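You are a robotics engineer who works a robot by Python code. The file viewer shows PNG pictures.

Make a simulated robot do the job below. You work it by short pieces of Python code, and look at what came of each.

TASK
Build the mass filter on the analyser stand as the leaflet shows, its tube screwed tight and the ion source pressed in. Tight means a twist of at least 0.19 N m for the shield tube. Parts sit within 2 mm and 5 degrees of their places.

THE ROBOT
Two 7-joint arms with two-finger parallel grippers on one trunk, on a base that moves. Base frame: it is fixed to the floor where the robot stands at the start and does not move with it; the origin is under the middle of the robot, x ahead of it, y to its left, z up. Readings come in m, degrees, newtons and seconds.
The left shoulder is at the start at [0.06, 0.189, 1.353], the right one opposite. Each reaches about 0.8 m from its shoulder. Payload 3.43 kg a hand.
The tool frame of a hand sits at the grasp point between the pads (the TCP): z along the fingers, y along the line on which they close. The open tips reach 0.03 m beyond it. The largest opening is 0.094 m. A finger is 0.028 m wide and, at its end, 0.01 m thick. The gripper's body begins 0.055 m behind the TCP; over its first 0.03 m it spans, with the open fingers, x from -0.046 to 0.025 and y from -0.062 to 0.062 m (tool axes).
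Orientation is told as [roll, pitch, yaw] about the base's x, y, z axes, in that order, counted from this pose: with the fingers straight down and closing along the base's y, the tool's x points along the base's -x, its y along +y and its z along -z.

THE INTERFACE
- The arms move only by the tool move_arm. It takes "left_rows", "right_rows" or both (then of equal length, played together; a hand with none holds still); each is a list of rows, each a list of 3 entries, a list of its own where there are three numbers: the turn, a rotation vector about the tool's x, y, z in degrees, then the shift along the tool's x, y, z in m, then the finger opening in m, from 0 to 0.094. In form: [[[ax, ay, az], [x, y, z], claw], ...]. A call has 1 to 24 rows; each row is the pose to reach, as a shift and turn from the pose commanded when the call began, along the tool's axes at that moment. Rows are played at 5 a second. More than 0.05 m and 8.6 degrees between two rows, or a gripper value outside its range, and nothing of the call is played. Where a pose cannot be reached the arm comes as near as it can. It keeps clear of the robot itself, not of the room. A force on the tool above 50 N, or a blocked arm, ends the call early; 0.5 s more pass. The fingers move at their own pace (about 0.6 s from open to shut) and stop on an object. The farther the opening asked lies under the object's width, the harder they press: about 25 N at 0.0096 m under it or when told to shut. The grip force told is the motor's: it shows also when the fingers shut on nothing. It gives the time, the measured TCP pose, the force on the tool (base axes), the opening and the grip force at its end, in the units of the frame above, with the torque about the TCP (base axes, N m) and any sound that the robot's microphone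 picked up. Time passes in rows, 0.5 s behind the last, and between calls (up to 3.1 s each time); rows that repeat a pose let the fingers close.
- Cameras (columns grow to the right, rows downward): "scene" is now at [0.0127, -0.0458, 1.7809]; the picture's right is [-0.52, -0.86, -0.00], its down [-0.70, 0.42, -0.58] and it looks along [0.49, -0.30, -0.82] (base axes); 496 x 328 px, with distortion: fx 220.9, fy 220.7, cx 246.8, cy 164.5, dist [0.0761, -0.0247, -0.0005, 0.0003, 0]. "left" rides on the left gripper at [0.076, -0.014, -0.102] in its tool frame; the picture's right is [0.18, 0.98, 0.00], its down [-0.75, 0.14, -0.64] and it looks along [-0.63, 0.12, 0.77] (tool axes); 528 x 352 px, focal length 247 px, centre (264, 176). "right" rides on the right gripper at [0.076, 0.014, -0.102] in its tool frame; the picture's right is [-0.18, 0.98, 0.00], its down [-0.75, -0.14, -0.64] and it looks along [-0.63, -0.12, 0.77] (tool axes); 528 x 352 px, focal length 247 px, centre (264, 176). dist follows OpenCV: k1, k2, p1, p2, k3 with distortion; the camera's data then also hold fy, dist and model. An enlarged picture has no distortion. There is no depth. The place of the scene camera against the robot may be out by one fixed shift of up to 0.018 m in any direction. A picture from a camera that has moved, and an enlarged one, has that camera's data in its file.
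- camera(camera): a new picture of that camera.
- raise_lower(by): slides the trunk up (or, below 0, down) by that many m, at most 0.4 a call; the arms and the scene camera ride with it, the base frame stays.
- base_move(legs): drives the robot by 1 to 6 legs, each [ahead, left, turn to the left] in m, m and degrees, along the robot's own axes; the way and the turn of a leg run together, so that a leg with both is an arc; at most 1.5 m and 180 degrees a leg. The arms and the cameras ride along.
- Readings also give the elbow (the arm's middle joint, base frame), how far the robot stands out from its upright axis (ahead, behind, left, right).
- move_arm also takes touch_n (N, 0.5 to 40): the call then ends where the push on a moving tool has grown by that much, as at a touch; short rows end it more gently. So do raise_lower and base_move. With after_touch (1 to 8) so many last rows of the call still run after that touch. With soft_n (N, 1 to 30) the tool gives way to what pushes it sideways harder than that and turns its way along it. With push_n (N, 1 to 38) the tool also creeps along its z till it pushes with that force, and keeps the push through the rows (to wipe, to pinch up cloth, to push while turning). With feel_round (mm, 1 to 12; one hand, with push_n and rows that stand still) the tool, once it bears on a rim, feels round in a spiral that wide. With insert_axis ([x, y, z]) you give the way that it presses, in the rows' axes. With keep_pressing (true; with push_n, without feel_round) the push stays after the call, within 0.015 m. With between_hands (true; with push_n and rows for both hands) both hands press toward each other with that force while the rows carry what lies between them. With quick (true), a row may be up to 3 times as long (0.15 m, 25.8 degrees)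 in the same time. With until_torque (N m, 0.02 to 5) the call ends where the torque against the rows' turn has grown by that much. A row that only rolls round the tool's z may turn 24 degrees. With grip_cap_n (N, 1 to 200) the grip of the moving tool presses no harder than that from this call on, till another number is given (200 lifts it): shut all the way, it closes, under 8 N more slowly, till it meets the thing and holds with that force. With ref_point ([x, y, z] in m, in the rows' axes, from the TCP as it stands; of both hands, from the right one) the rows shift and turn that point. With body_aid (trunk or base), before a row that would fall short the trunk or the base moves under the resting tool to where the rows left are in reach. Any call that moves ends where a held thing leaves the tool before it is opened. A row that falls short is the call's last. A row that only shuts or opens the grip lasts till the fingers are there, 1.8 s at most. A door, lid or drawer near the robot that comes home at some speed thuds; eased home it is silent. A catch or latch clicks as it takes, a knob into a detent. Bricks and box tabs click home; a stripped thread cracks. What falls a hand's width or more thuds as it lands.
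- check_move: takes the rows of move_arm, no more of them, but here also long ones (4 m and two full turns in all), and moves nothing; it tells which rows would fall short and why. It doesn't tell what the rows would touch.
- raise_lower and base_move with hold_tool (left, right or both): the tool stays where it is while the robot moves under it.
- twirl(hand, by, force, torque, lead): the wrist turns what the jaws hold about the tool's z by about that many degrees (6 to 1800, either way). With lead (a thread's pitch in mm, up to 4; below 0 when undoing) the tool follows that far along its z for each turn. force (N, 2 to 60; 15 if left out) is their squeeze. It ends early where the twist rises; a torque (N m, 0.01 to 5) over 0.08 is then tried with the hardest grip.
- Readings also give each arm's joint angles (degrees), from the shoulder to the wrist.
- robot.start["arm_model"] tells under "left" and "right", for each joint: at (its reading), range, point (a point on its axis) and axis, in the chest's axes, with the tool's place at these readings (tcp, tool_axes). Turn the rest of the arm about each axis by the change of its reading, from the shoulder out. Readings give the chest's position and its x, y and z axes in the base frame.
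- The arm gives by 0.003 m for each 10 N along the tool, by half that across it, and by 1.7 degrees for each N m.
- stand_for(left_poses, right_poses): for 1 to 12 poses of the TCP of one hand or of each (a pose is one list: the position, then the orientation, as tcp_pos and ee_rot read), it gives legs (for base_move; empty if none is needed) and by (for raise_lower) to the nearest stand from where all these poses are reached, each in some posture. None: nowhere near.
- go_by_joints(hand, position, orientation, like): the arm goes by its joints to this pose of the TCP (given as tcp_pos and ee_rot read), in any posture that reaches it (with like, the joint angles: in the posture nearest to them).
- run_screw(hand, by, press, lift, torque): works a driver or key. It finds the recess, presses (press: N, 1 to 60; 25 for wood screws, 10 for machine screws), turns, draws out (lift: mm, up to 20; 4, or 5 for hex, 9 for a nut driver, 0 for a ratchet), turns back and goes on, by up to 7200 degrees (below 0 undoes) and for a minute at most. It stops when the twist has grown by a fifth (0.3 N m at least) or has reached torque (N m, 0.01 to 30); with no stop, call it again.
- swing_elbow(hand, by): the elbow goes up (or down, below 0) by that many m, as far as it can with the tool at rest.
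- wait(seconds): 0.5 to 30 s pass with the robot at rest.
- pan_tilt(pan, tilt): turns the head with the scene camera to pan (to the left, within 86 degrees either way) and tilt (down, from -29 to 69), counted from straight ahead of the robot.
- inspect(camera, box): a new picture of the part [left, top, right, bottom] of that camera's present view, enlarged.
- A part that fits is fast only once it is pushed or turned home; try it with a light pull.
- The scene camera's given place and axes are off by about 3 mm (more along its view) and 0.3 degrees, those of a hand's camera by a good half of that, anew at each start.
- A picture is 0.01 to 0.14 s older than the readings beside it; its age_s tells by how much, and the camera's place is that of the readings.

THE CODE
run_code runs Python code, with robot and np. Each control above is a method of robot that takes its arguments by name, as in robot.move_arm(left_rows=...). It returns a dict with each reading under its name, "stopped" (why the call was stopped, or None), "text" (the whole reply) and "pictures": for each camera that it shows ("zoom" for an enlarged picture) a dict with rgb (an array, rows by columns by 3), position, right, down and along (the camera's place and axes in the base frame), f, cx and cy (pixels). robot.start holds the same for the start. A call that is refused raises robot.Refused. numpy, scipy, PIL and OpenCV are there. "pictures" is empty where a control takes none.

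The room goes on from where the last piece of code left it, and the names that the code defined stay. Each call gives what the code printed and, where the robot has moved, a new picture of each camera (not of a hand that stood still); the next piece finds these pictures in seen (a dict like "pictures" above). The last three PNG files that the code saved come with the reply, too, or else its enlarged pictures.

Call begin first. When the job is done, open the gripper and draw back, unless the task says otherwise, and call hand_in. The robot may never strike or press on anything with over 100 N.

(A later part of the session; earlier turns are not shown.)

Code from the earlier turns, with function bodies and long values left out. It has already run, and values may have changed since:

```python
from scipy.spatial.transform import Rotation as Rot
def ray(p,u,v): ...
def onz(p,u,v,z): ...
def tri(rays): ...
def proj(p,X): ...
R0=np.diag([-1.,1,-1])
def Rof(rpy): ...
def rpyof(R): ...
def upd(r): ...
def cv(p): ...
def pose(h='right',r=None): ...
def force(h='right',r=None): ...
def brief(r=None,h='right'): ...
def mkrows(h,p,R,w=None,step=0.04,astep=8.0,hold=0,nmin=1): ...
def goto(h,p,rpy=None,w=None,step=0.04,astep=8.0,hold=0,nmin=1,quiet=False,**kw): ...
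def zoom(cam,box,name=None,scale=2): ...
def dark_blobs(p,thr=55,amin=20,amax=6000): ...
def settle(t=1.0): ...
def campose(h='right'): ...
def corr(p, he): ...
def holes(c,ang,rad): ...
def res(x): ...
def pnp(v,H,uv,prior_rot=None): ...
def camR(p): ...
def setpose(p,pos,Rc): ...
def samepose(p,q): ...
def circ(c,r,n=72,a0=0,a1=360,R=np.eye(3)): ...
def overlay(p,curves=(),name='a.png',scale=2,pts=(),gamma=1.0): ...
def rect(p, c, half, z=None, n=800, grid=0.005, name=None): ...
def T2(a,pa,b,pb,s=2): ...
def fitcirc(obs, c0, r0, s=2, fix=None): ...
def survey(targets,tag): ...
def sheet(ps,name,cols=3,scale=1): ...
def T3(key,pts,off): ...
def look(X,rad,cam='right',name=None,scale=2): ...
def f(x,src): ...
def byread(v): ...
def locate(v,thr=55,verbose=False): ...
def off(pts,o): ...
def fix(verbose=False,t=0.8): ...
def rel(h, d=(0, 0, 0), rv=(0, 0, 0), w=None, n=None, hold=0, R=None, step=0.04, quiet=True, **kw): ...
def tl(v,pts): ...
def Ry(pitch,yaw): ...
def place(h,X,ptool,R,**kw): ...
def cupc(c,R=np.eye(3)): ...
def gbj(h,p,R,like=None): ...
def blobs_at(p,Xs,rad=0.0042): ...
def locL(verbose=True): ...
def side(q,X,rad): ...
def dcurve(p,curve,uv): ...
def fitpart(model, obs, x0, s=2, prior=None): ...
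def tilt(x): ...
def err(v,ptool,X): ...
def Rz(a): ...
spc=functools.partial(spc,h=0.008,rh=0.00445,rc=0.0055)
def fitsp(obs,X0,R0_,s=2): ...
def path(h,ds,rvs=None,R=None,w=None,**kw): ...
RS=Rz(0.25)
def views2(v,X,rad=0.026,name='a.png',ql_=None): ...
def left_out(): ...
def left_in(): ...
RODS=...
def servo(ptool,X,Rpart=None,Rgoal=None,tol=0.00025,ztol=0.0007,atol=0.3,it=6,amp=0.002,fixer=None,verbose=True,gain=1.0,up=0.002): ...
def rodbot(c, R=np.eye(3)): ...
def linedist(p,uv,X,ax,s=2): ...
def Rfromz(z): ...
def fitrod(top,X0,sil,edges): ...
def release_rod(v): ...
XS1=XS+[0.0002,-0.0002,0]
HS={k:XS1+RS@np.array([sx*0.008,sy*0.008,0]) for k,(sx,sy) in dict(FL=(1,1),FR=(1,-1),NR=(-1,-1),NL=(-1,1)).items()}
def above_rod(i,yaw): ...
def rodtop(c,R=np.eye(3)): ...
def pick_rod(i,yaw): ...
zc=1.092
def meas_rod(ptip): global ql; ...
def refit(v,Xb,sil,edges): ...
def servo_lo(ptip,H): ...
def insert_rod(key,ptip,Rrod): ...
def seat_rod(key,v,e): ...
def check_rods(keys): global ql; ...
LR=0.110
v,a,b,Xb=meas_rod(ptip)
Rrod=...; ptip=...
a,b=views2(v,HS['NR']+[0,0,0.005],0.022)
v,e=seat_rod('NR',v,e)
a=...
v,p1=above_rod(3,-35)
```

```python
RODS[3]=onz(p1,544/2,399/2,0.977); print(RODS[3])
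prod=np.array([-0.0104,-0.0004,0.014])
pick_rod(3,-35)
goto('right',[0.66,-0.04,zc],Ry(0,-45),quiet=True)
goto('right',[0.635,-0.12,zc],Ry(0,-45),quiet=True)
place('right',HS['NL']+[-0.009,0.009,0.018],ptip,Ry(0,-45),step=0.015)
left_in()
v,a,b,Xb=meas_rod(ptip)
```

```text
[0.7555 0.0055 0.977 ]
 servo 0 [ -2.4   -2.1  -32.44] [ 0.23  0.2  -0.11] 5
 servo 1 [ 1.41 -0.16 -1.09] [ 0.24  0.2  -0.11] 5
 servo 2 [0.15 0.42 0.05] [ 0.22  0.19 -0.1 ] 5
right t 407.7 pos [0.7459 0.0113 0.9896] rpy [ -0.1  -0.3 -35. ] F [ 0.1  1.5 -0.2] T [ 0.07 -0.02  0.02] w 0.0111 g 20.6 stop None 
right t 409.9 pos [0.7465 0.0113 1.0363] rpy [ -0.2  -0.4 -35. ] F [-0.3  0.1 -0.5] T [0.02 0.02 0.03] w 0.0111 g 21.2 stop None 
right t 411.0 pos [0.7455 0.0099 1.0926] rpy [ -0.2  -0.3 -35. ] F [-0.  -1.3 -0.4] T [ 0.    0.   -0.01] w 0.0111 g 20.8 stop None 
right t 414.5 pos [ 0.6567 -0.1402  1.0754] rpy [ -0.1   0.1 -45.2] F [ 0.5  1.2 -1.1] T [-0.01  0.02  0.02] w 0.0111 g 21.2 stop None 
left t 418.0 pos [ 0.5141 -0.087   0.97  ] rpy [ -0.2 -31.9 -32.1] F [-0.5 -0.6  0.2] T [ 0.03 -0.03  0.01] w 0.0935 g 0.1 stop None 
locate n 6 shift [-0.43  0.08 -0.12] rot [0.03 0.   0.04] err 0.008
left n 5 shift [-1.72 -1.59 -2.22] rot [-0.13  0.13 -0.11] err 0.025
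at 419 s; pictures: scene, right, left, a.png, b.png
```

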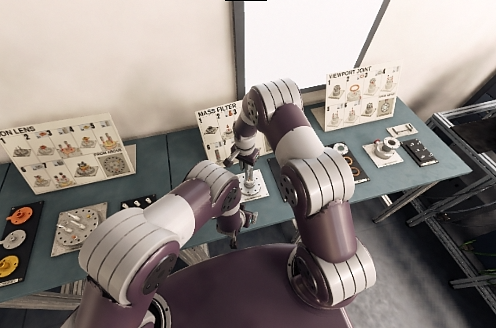

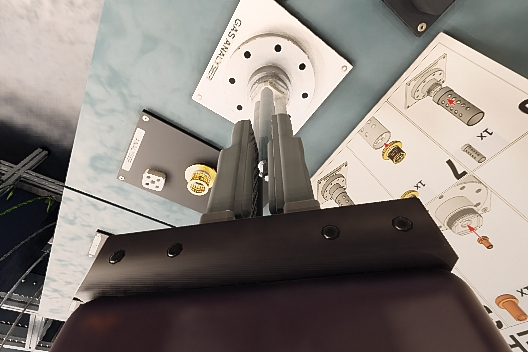

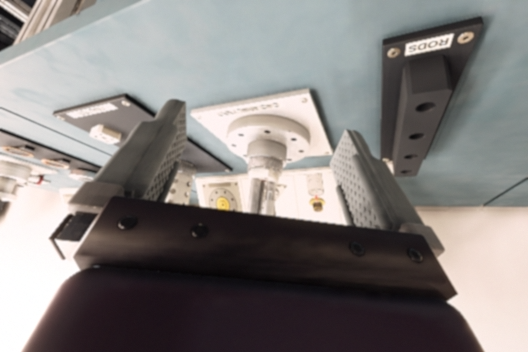

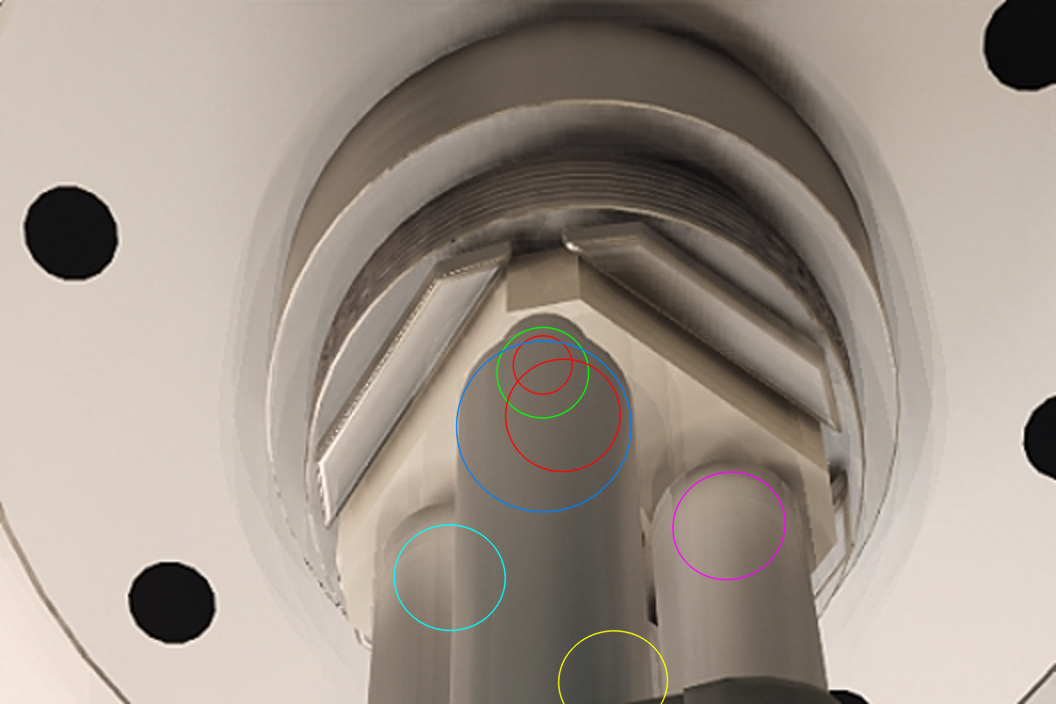

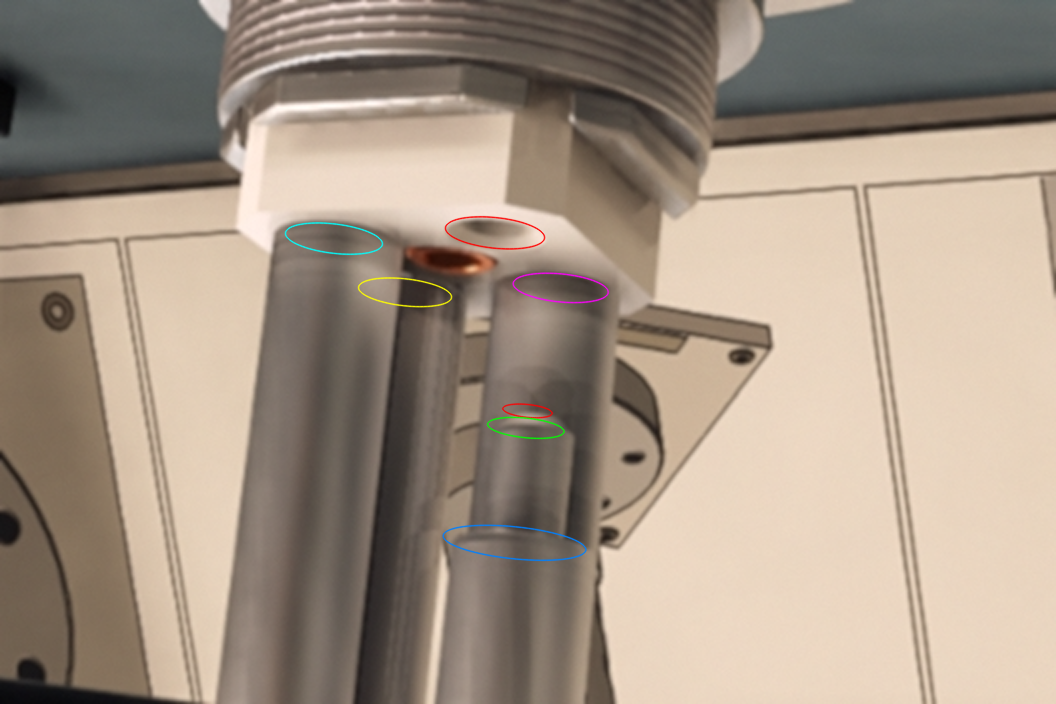

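```python
ptip,Rrod=refit(v,Xb,[(b,0.00325,[(572,470)]),(b,0.006,[(449,570),(436,690)]),(a,0.006,[(457,440),(450,690),(634,440)])],[(b,0,(533,412)),(b,2,(520,530)),(a,2,(490,351)),(a,2,(605,355)),(a,1,(545,313))])
rel('right',err(v,ptip,HS['NL']+[-0.001,0.001,0.014]),step=0.005,R=v['R'])
v,e=insert_rod('NL',ptip,Rrod)
a,b=views2(v,HS['NL']+[0,0,0.005],0.022)
```

```text
[ -9.8119  -0.2928 134.9786] [ 0.26 -0.12 -0.11  0.08  0.07 -0.16 -0.38 -0.25 -0.16 -0.32  0.01] tilt [ 0.2619 -0.2848]
 servo 0 [  0.91  -3.   -11.45] [0. 0. 0.] 6
 servo 1 [ 1.29 -0.83 -0.14] [0. 0. 0.] 6
 servo 2 [-0.82  0.16 -0.68] [0. 0. 0.] 6
 servo 3 [-0.04  0.29  0.25] [0. 0. 0.] 6
tilt [ 0.2975 -0.259 ]
right t 431.3 pos [ 0.6662 -0.1506  1.0517] rpy [ -0.1   0.2 -45. ] F [ 0.1  1.4 -0.6] T [0.11 0.02 0.  ] w 0.0111 g 21.1 stop None 
[0.0217 0.4952 4.7523]
right t 432.1 pos [ 0.6662 -0.1506  1.0517] rpy [  0.    0.3 -45.2] F [-0.5  0.1 -1.3] T [0.09 0.   0.01] w 0.0111 g 21.0 stop None
at 432 s; pictures: scene, right, a.png
```

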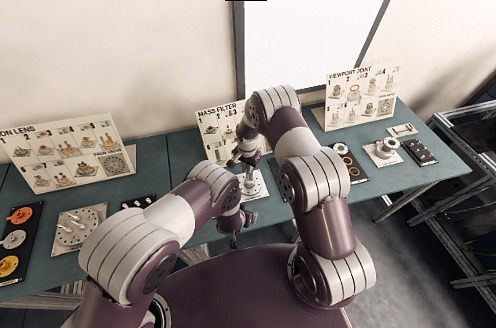

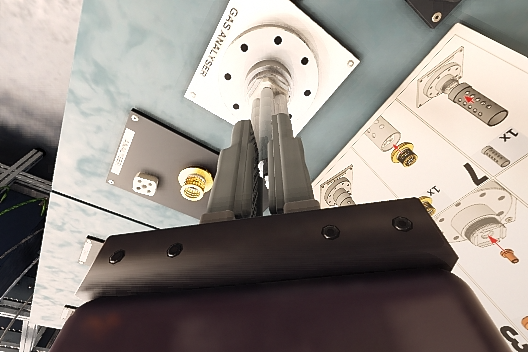

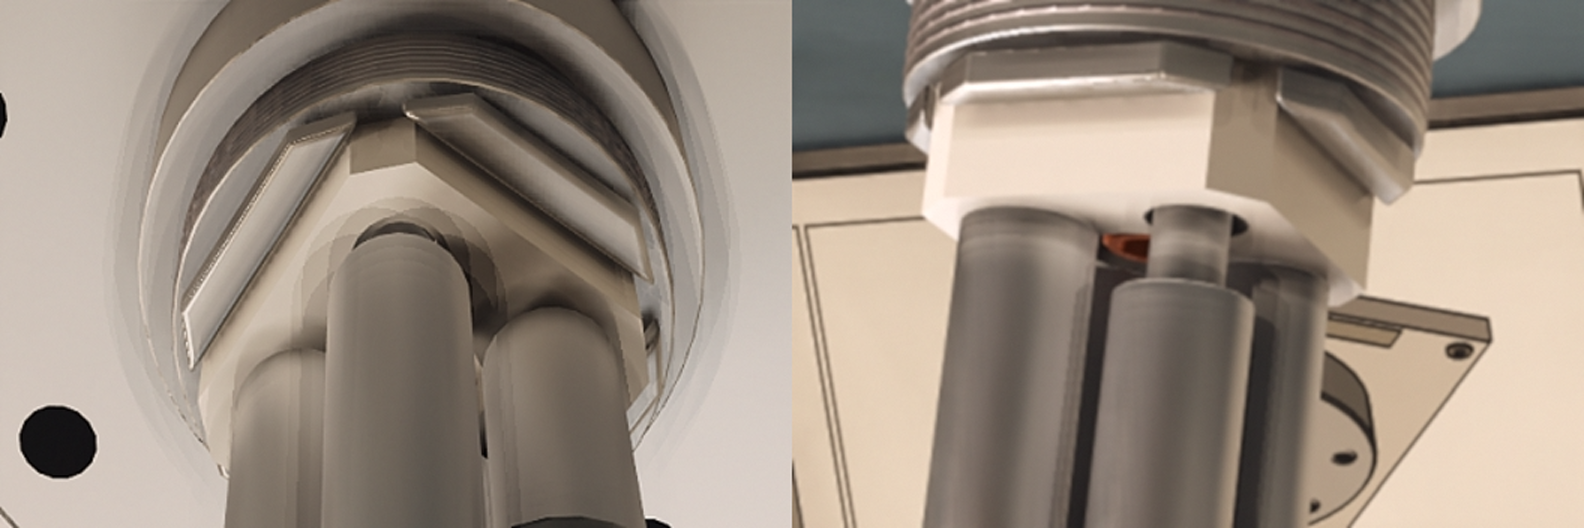

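```python
v,e=seat_rod('NL',v,e)
if e[2]>0.0102:
    release_rod(v)
    goto('right',[0.675,-0.165,1.10],[0,0,0],w=0.05)
    v,a,a2=check_rods(['FL','FR','NR','NL'])
```

```text
right t 434.0 pos [ 0.6666 -0.1486  1.0441] rpy [ -0.2   0.1 -45.2] F [-0.5 -1.4  2.3] T [-0.17  0.03 -0.03] w 0.0111 g 21.5 stop None 
[-0.553  -0.627  11.6228]
right t 434.8 pos [ 0.6671 -0.1503  1.0448] rpy [  0.3   0.  -45.2] F [-1.5  1.4  2.9] T [0.02 0.14 0.01] w 0.0111 g 20.9 stop None 
right t 436.0 pos [ 0.6672 -0.1498  1.043 ] rpy [  0.3   0.1 -45.2] F [-0.6 -0.  -0.1] T [-0.02 -0.02  0.03] w 0.0221 g 0.0 stop None 
right t 439.9 pos [ 0.6753 -0.1655  1.0996] rpy [-0.2 -0.2 -0.1] F [-0.  -0.5  0.9] T [-0.01 -0.   -0.05] w 0.0503 g 0.1 stop None 
locate n 6 shift [ 0.4  -0.34 -0.14] rot [ 0.02  0.01 -0.01] err 0.005
at 441 s; pictures: scene, right, c.png, a.png, b.png
```

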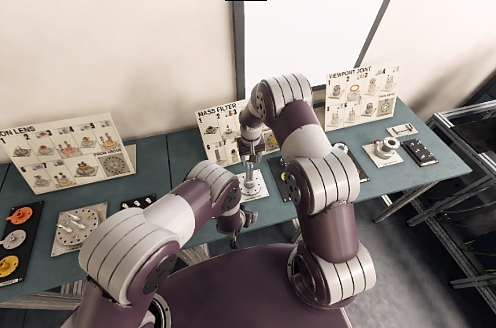

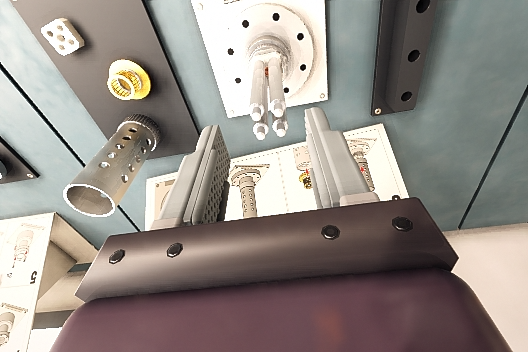

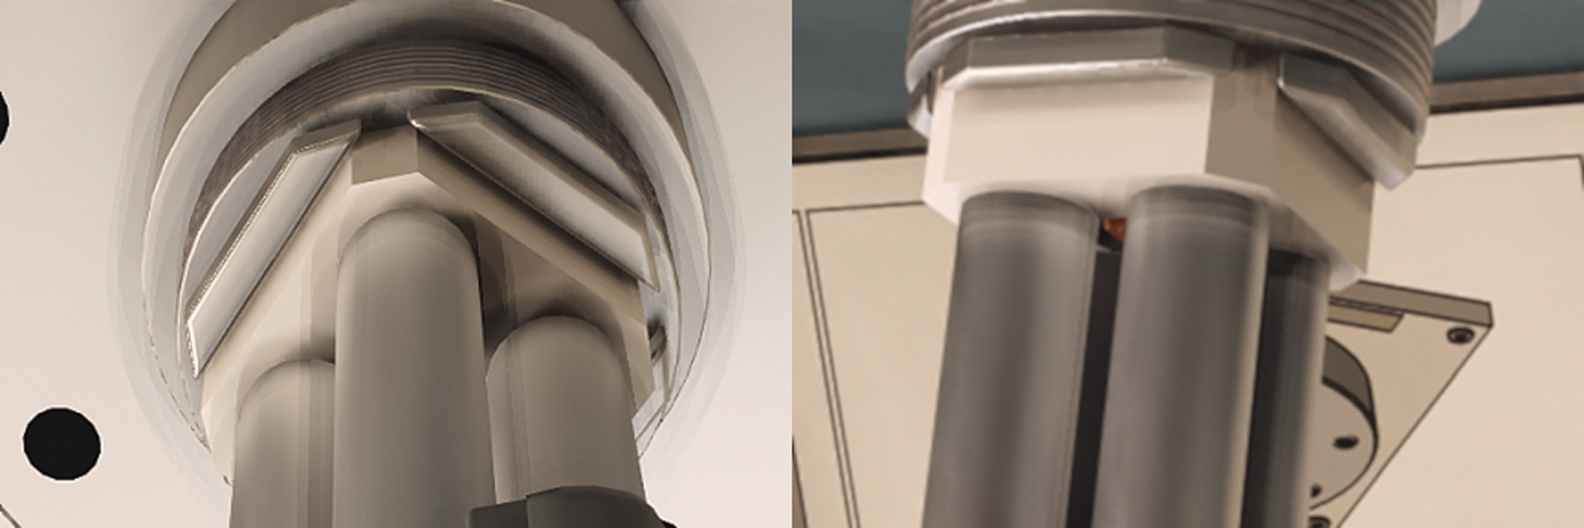

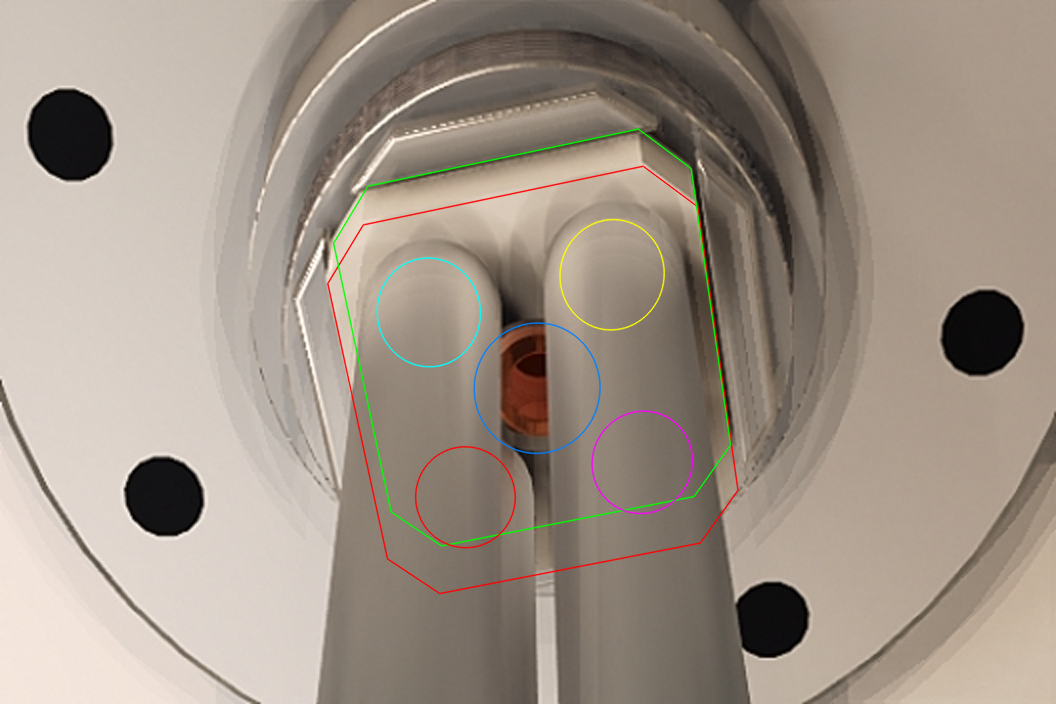

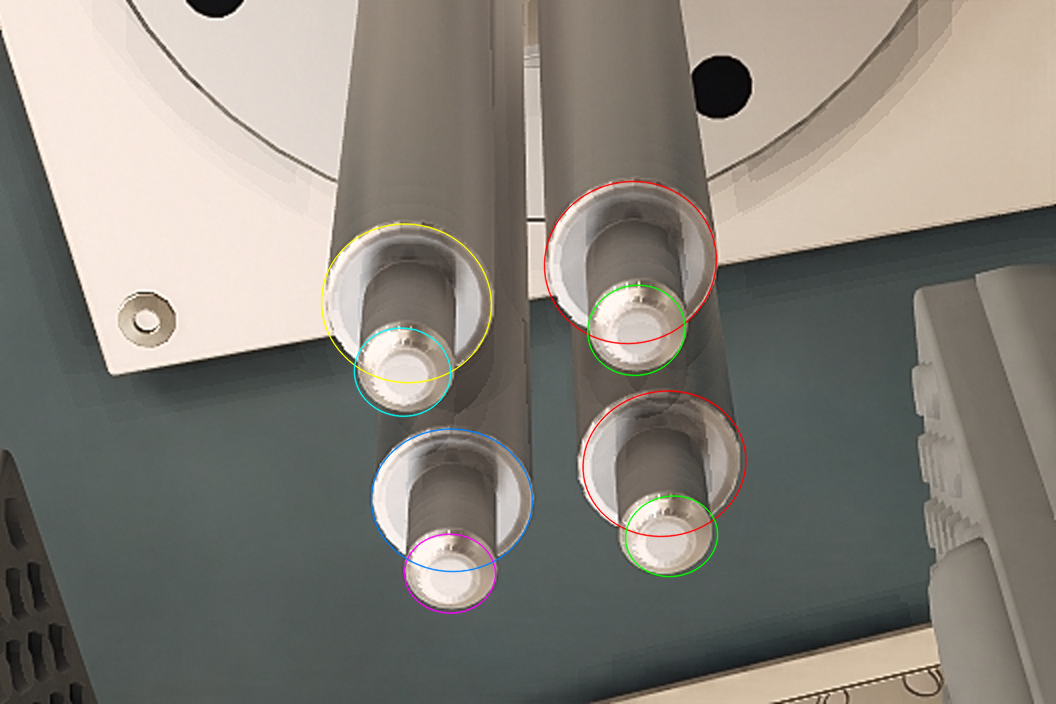

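```python
SPB=np.array([0.6126,-0.4050,0.8705])
goto('right',[0.63,-0.28,1.10],[0,0,5],quiet=True)
goto('right',[0.615,-0.40,1.0],[0,0,11.1],quiet=True)
goto('right',[SPB[0],SPB[1],0.925],[0,0,11.1],w=0.046,step=0.025)
settle(1)
pb=byread(look(SPB,0.026)); overlay(pb,spc(SPB,Rz(11.1)),'a.png'); print(pb['tcp'])
```

```text
right t 444.6 pos [ 0.6119 -0.4062  0.9224] rpy [-0.1 -0.2 10.9] F [-0.2  0.7 -0.4] T [-0.01 -0.03  0.02] w 0.0461 g 0.1 stop None 
[ 0.612  -0.4071  0.9213]
at 446 s; pictures: scene, right, a.png
```

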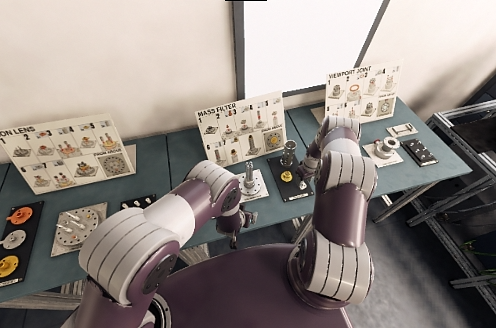

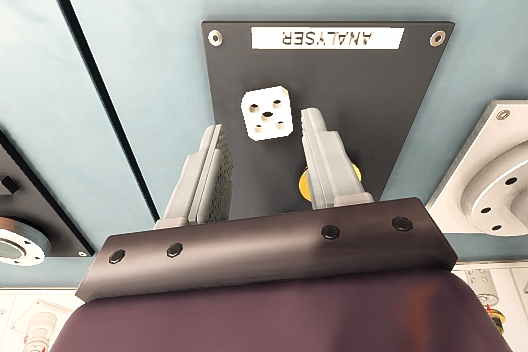

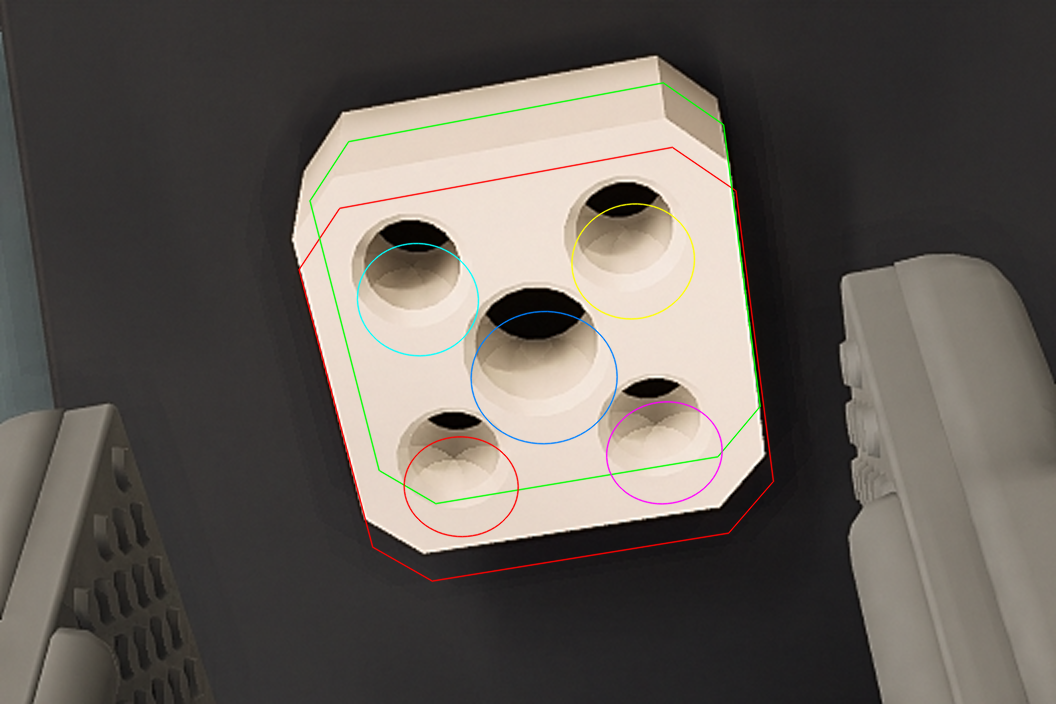

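```python
obs=[(pb,1,3,(657,56)),(pb,1,4,(342,113)),(pb,1,2,(717,98)),(pb,1,5,(304,171)),(pb,0,3,(665,117)),(pb,0,5,(293,238)),(pb,0,7,(424,553)),(pb,0,0,(719,507)),(pb,0,1,(765,455)),(pb,0,6,(366,520))]
X,Rb,e=fitsp(obs,SPB,Rz(11.1)); print(X,Rot.from_matrix(Rb).as_euler('xyz',degrees=True),e)
d=err(pb,np.array([0,-0.0004,0.0215]),X); print(d)
rel('right',d,step=0.006,touch_n=4,R=pb['R'],quiet=False)
rel('right',w=0.0,hold=6,grip_cap_n=18,quiet=False)
rel('right',[0,0,0.02],step=0.01)
rel('right',[0,0,0.10],step=0.03,quiet=False)
p,R=pose(); h=byread(look(p+R@[0,0,0.0215],0.026)); overlay(h,spc(h['tcp']+h['R']@[0,-0.0004,0.0215],h['R']@R0),'a.png')
```

```text
[ 0.6112 -0.4056  0.8687] [-0.0088 -0.3099 10.7419] [-0.01 -0.04  0.07 -0.02 -0.02  0.01  0.    0.09  0.03  0.02 -0.03  0.02  0.    0.04  0.08 -0.01 -0.02 -0.01 -0.1  -0.09]
[-0.001   0.0019 -0.0311]
right t 447.2 pos [ 0.61   -0.4051  0.8919] rpy [-0.1 -0.2 10.9] F [-0.3 -0.4  0.3] T [ 0.    0.   -0.04] w 0.0461 g 0.0 stop None 
right t 449.4 pos [ 0.6102 -0.4052  0.8915] rpy [ 0.1 -0.1 11. ] F [-0.6  1.   0.5] T [ 0.01 -0.01  0.03] w 0.0317 g 14.4 stop None 
right t 451.6 pos [ 0.6092 -0.404   1.0111] rpy [ 0.1 -0.1 11. ] F [ 0.   0.4 -1.3] T [0.01 0.03 0.02] w 0.0317 g 15.0 stop None
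at 452 s; pictures: scene, right, a.png
```

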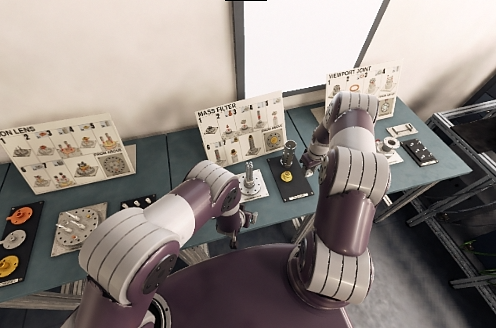

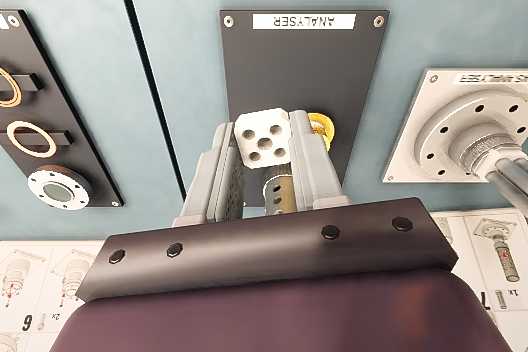

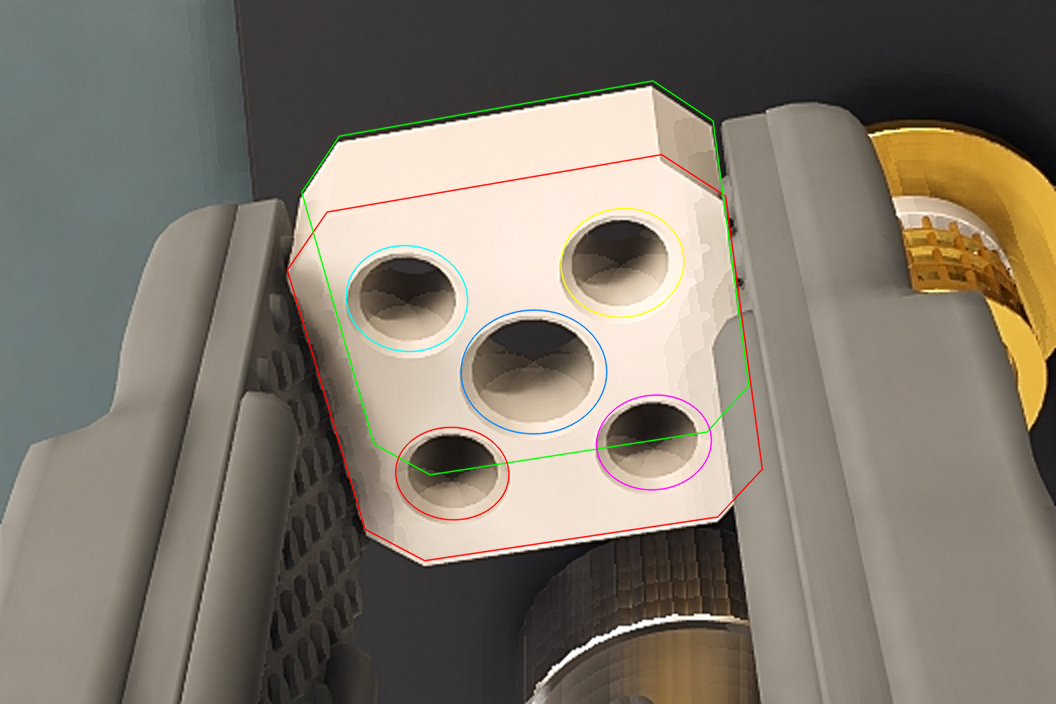

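```python
psp=np.array([-0.0003,-0.0004,0.0213])
XT=XS1+[0,0,LR+0.012]     # top face of the upper spacer when seated
RL2=Ry(-42,-32); camL2=np.array([0.405,-0.036,1.095]); PL2=camL2-RL2@np.array([0.076,-0.014,-0.102]); print(PL2)
print(robot.check_move(left_rows=mkrows('left',PL2,RL2))['text'])
goto('left',PL2,RL2,step=0.025)
goto('right',[0.62,-0.30,1.11],[0,0,5],quiet=True)
place('right',XT+[0,0,0.04],psp,Ry(0,0.25),step=0.03)
place('right',XT+[0,0,0.022],psp,Ry(0,0.25),step=0.01)
v=fix(True,t=1.2); ql=locL()
Xs=v['tcp']+v['R']@psp; Rs=v['R']@R0
a=samepose(look(Xs,0.026),v); b=side(ql,Xs-[0,0,0.018],0.032)
rt=sum([rodtop(h+[0,0,LR]) for h in HS.values()],[])
overlay(a,spc(Xs,Rs),'a.png'); overlay(b,spc(Xs,Rs)[:2]+rt,'b.png')
```

```text
[ 0.5182 -0.0902  1.0701]
every row is in reach
left t 453.6 pos [ 0.5185 -0.0885  1.0699] rpy [  0.5 -41.9 -32.5] F [0.5 0.4 0.2] T [-0.   -0.02  0.01] w 0.0935 g 0.0 stop None 
right t 456.7 pos [ 0.6808 -0.1633  1.1049] rpy [0.  0.  0.1] F [ 0.2 -0.3  0. ] T [ 0.01 -0.04  0.  ] w 0.0317 g 15.1 stop None 
right t 457.5 pos [ 0.6824 -0.1662  1.0849] rpy [-0.   0.1  0.1] F [-0.  -0.2 -0.8] T [0.02 0.01 0.05] w 0.0317 g 15.1 stop None 
locate n 6 shift [ 0.3  -0.09 -0.13] rot [-0.    0.04 -0.03] err 0.008
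left n 6 shift [-2.06 -0.99 -2.27] rot [-0.19  0.18 -0.17] err 0.027
at 459 s; pictures: scene, right, left, a.png, b.png
```

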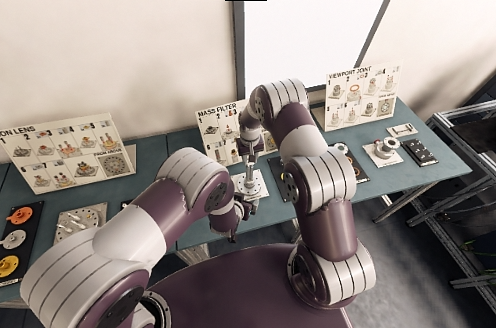

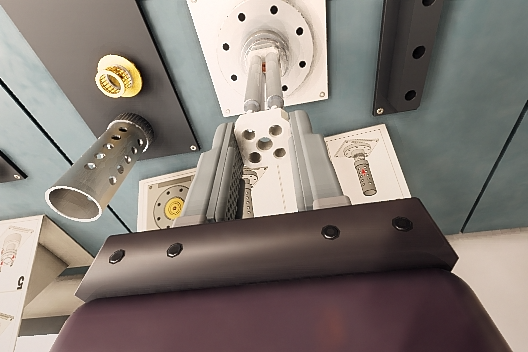

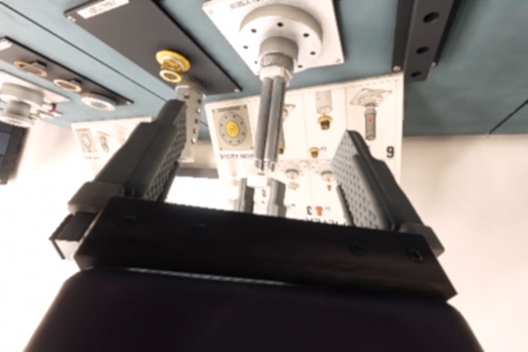

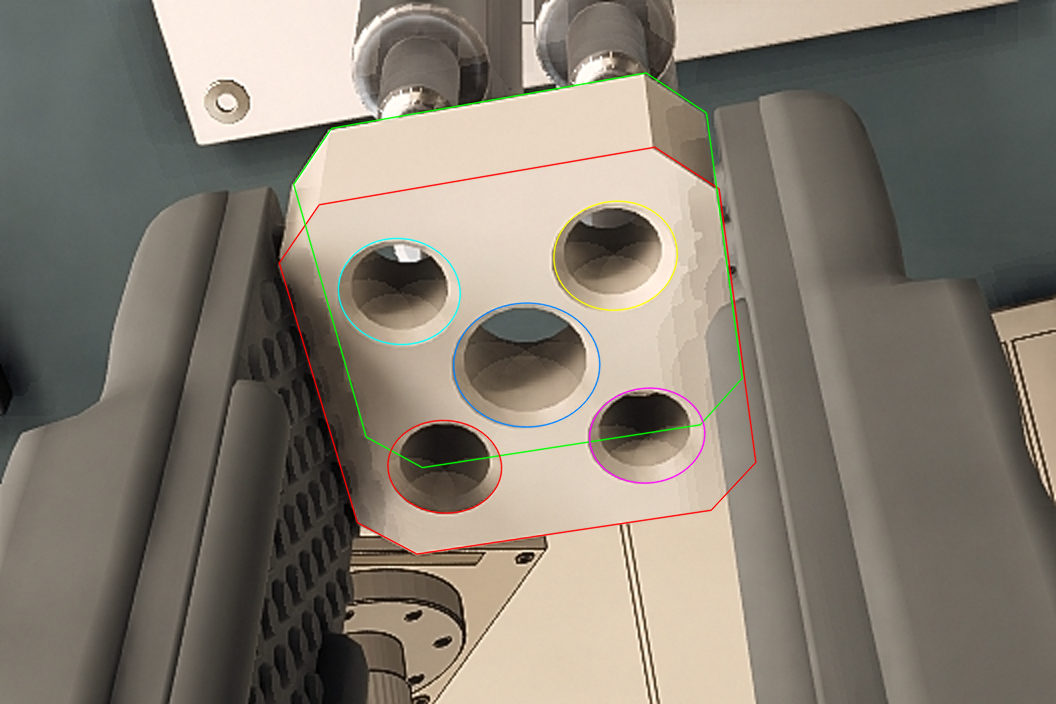

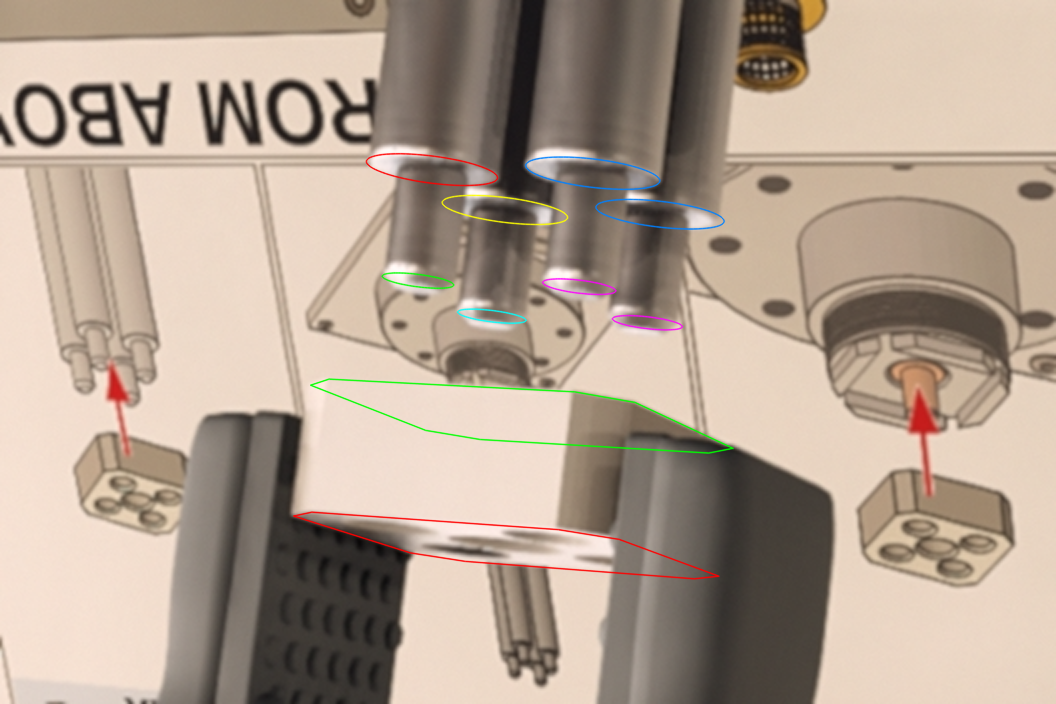

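```python
LR=0.1095; XT=XS1+[0,0,LR+0.012]
v=servo(psp,XT+[0,0,0.0145],R0,RS,tol=0.0003,ztol=0.0008,atol=0.35,amp=0.0015)
e=err(v,psp,XT)
rel('right',[e[0]*0.5,e[1]*0.5,e[2]+0.0075],n=7,touch_n=3,R=v['R'],quiet=False)
v=fix(); e=err(v,psp,XT); print(e*1000); brief()
a,b=views2(v,XT-[0,0,0.002],0.028)
```

```text
servo 0 [-2.18  0.58 -6.68] [ 0.01 -0.04  0.03] 6
 servo 1 [0.13 0.23 0.01] [-0.01 -0.03  0.04] 6
right t 463.8 pos [ 0.6801 -0.1633  1.0712] rpy [-0.   0.1  0.1] F [ 0.2  1.1 -1. ] T [-0.01 -0.01  0.01] w 0.0317 g 15.3 stop None 
[ 0.569   0.1472 -6.9866]
right t 464.6 pos [ 0.68   -0.1632  1.0712] rpy [-0.   0.1  0.1] F [ 0.2 -0.6 -0.6] T [-0.    0.01  0.02] w 0.0317 g 14.9 stop None
at 465 s; pictures: scene, right, a.png
```

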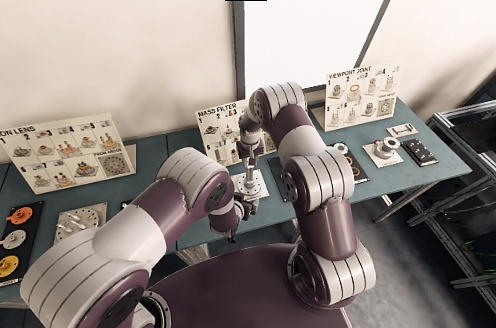

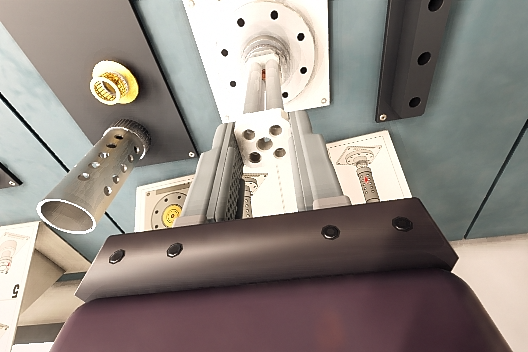

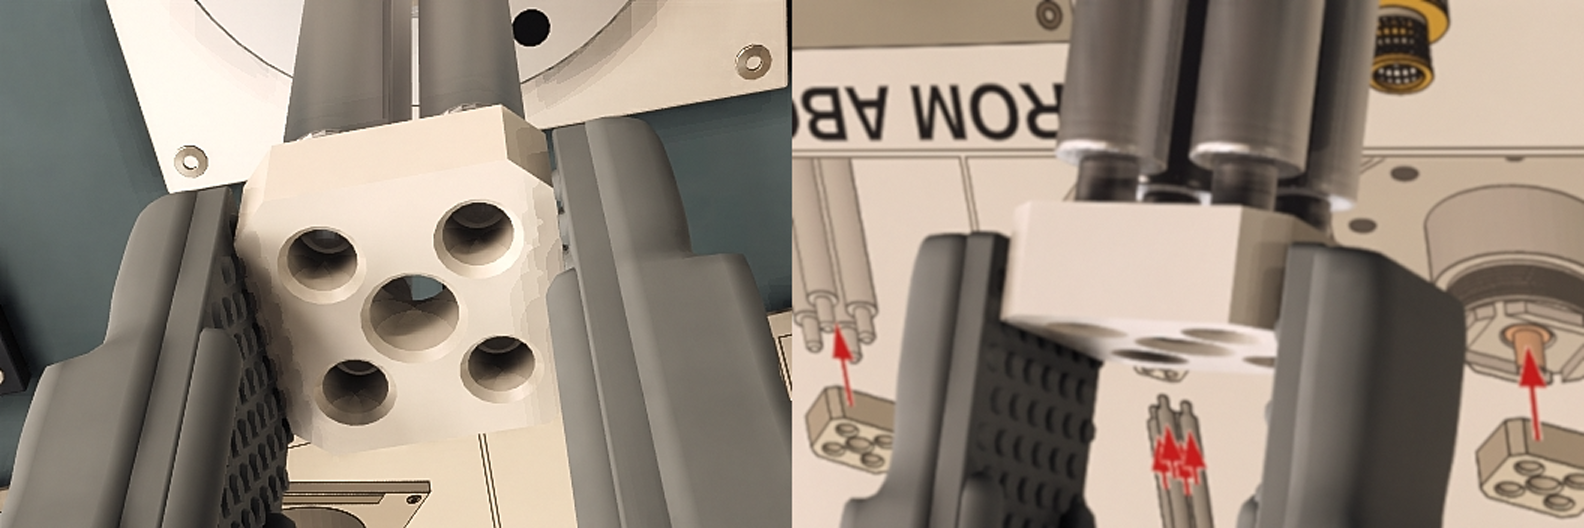

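```python
rel('right',[e[0]*0.7,e[1]*0.7,e[2]-0.0012],n=8,touch_n=3.5,R=v['R'],quiet=False)
v=fix(); e=err(v,psp,XT); print(e*1000); brief()
a,b=views2(v,XT-[0,0,0.002],0.028,name='c.png')
if e[2]>-0.001:
    rel('right',w=0.044,hold=3,quiet=False)
    rel('right',[0,0,0.03],step=0.012,R=v['R'])
    rel('right',[0,0,0.01],w=0.07,R=v['R'])
    v=fix(True); ql=locL()
    a=samepose(look(XT,0.026),v); b=side(ql,XT-[0,0,0.008],0.028)
    overlay(a,spc(XT,RS),'a.png'); overlay(b,spc(XT,RS)[:2],'b.png')
```

```text
right t 467.1 pos [ 0.6803 -0.165   1.0648] rpy [-0.   0.1  0.1] F [0.1 0.4 0.2] T [ 0.04 -0.01 -0.02] w 0.0317 g 15.1 stop stopped in row 8 (right hand): the force on the tool changed by as much as was asked; the commanded pose now lies on the row's line, as far along as the tool got 
[ 0.2257  0.1648 -0.8576]
right t 467.9 pos [ 0.6802 -0.1651  1.0648] rpy [-0.   0.1  0.1] F [-0.1  0.4  0.3] T [ 0.02 -0.02  0.02] w 0.0317 g 15.1 stop None 
right t 469.0 pos [ 0.6805 -0.1651  1.0646] rpy [-0.   0.1  0.1] F [ 0.  -0.3 -0.2] T [-0.01  0.04  0.  ] w 0.0438 g 0.0 stop None 
locate n 6 shift [ 0.33  0.15 -0.43] rot [-0.01 -0.01 -0.01] err 0.004
left n 6 shift [-2.1  -1.03 -2.28] rot [-0.19  0.19 -0.17] err 0.029
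at 472 s; pictures: scene, right, c.png, a.png, b.png
```

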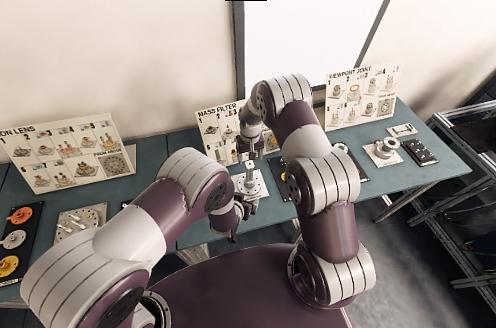

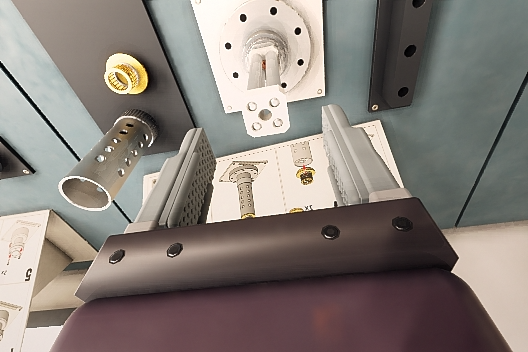

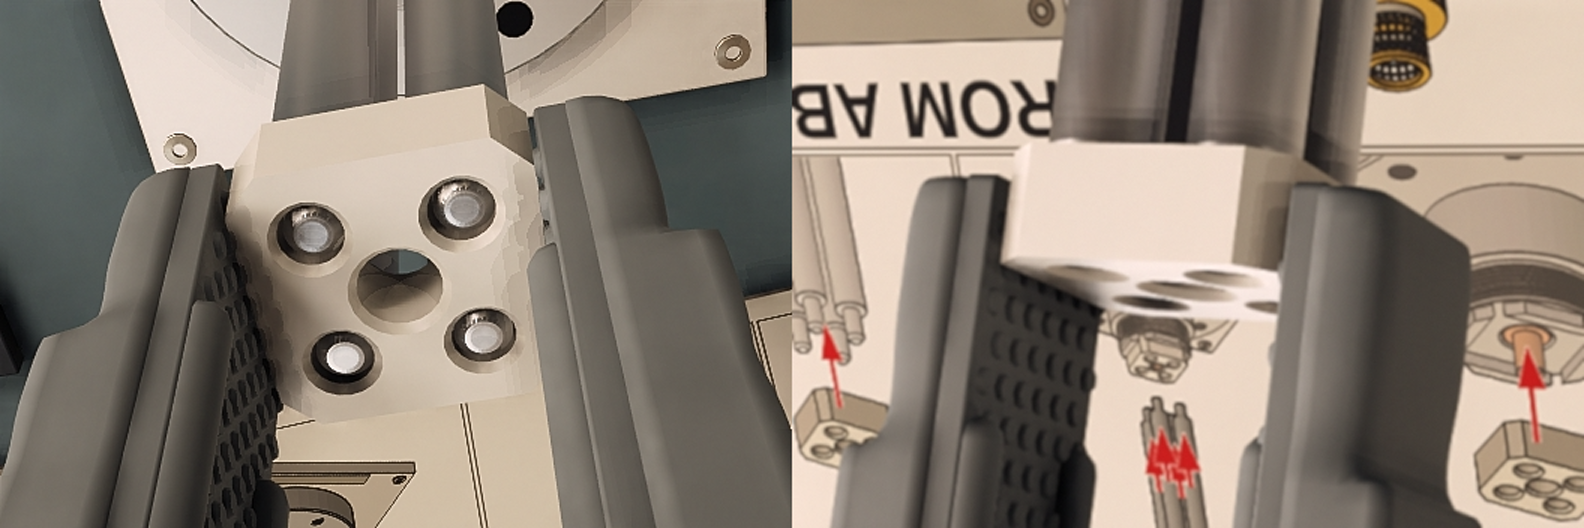

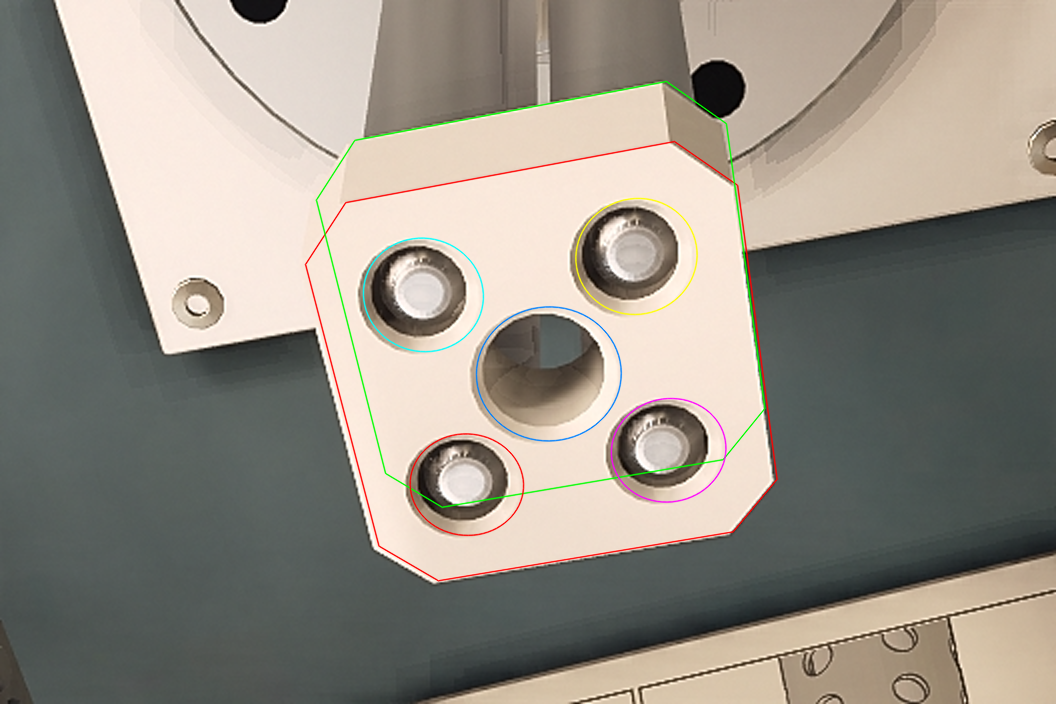

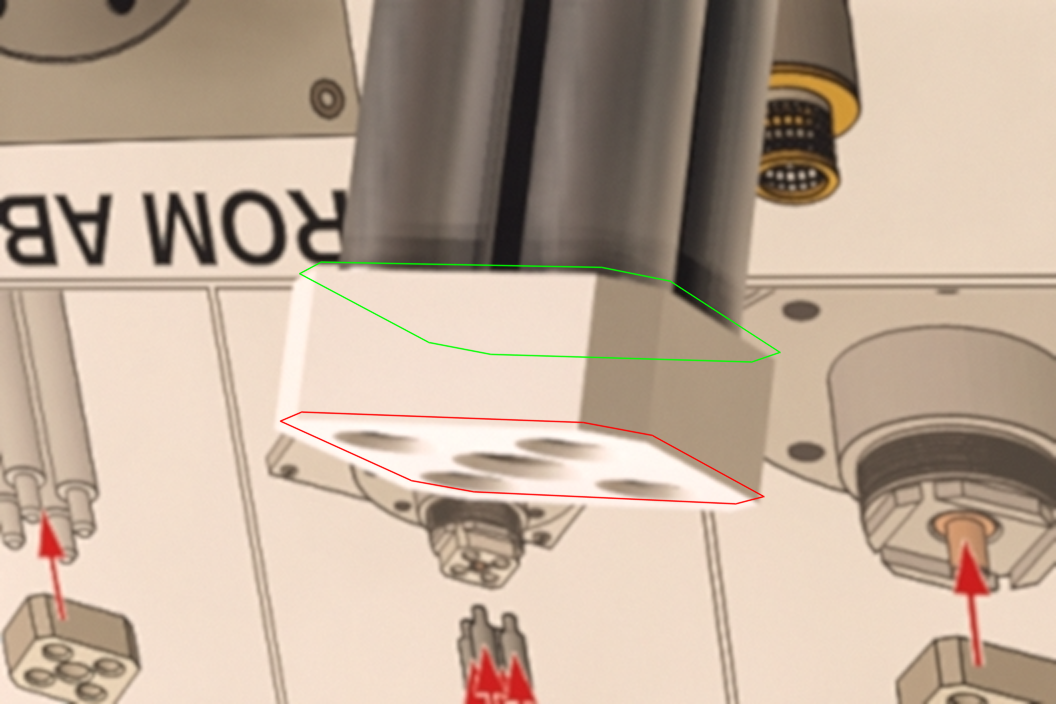

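```python
goto('right',[0.68,-0.24,1.13],[0,0,0],w=0.094,quiet=True)
goto('right',[0.735,-0.33,1.12],[0,0,0])
TU=np.array([0.752,-0.378,0.857])
v=fix(True); t1=samepose(look(TU+[0,0,0.155],0.035),v); t1b=samepose(look(TU+[0,0,0.02],0.04),v)
goto('right',[0.70,-0.40,1.10],[0,0,35])
v=fix(True); t2=samepose(look(TU+[0,0,0.155],0.035),v); t2b=samepose(look(TU+[0,0,0.02],0.04),v)
sheet([t1,t1b],'a.png',cols=2,scale=1.5); sheet([t2,t2b],'b.png',cols=2,scale=1.5)
```

```text
right t 473.8 pos [ 0.7356 -0.3306  1.1204] rpy [ 0.2 -0.1  0.2] F [-0.2  0.2  0.2] T [0.   0.02 0.01] w 0.0941 g 0.1 stop None 
locate: only 2
right t 476.0 pos [ 0.6991 -0.401   1.1006] rpy [ 0.3 -0.1 35.1] F [-0.5  0.   0.7] T [-0.03 -0.    0.01] w 0.0941 g 0.0 stop None 
locate n 4 shift [ 0.77 -0.69 -0.16] rot [ 0.01  0.02 -0.  ] err 0.005
at 477 s; pictures: scene, right, a.png, b.png
```

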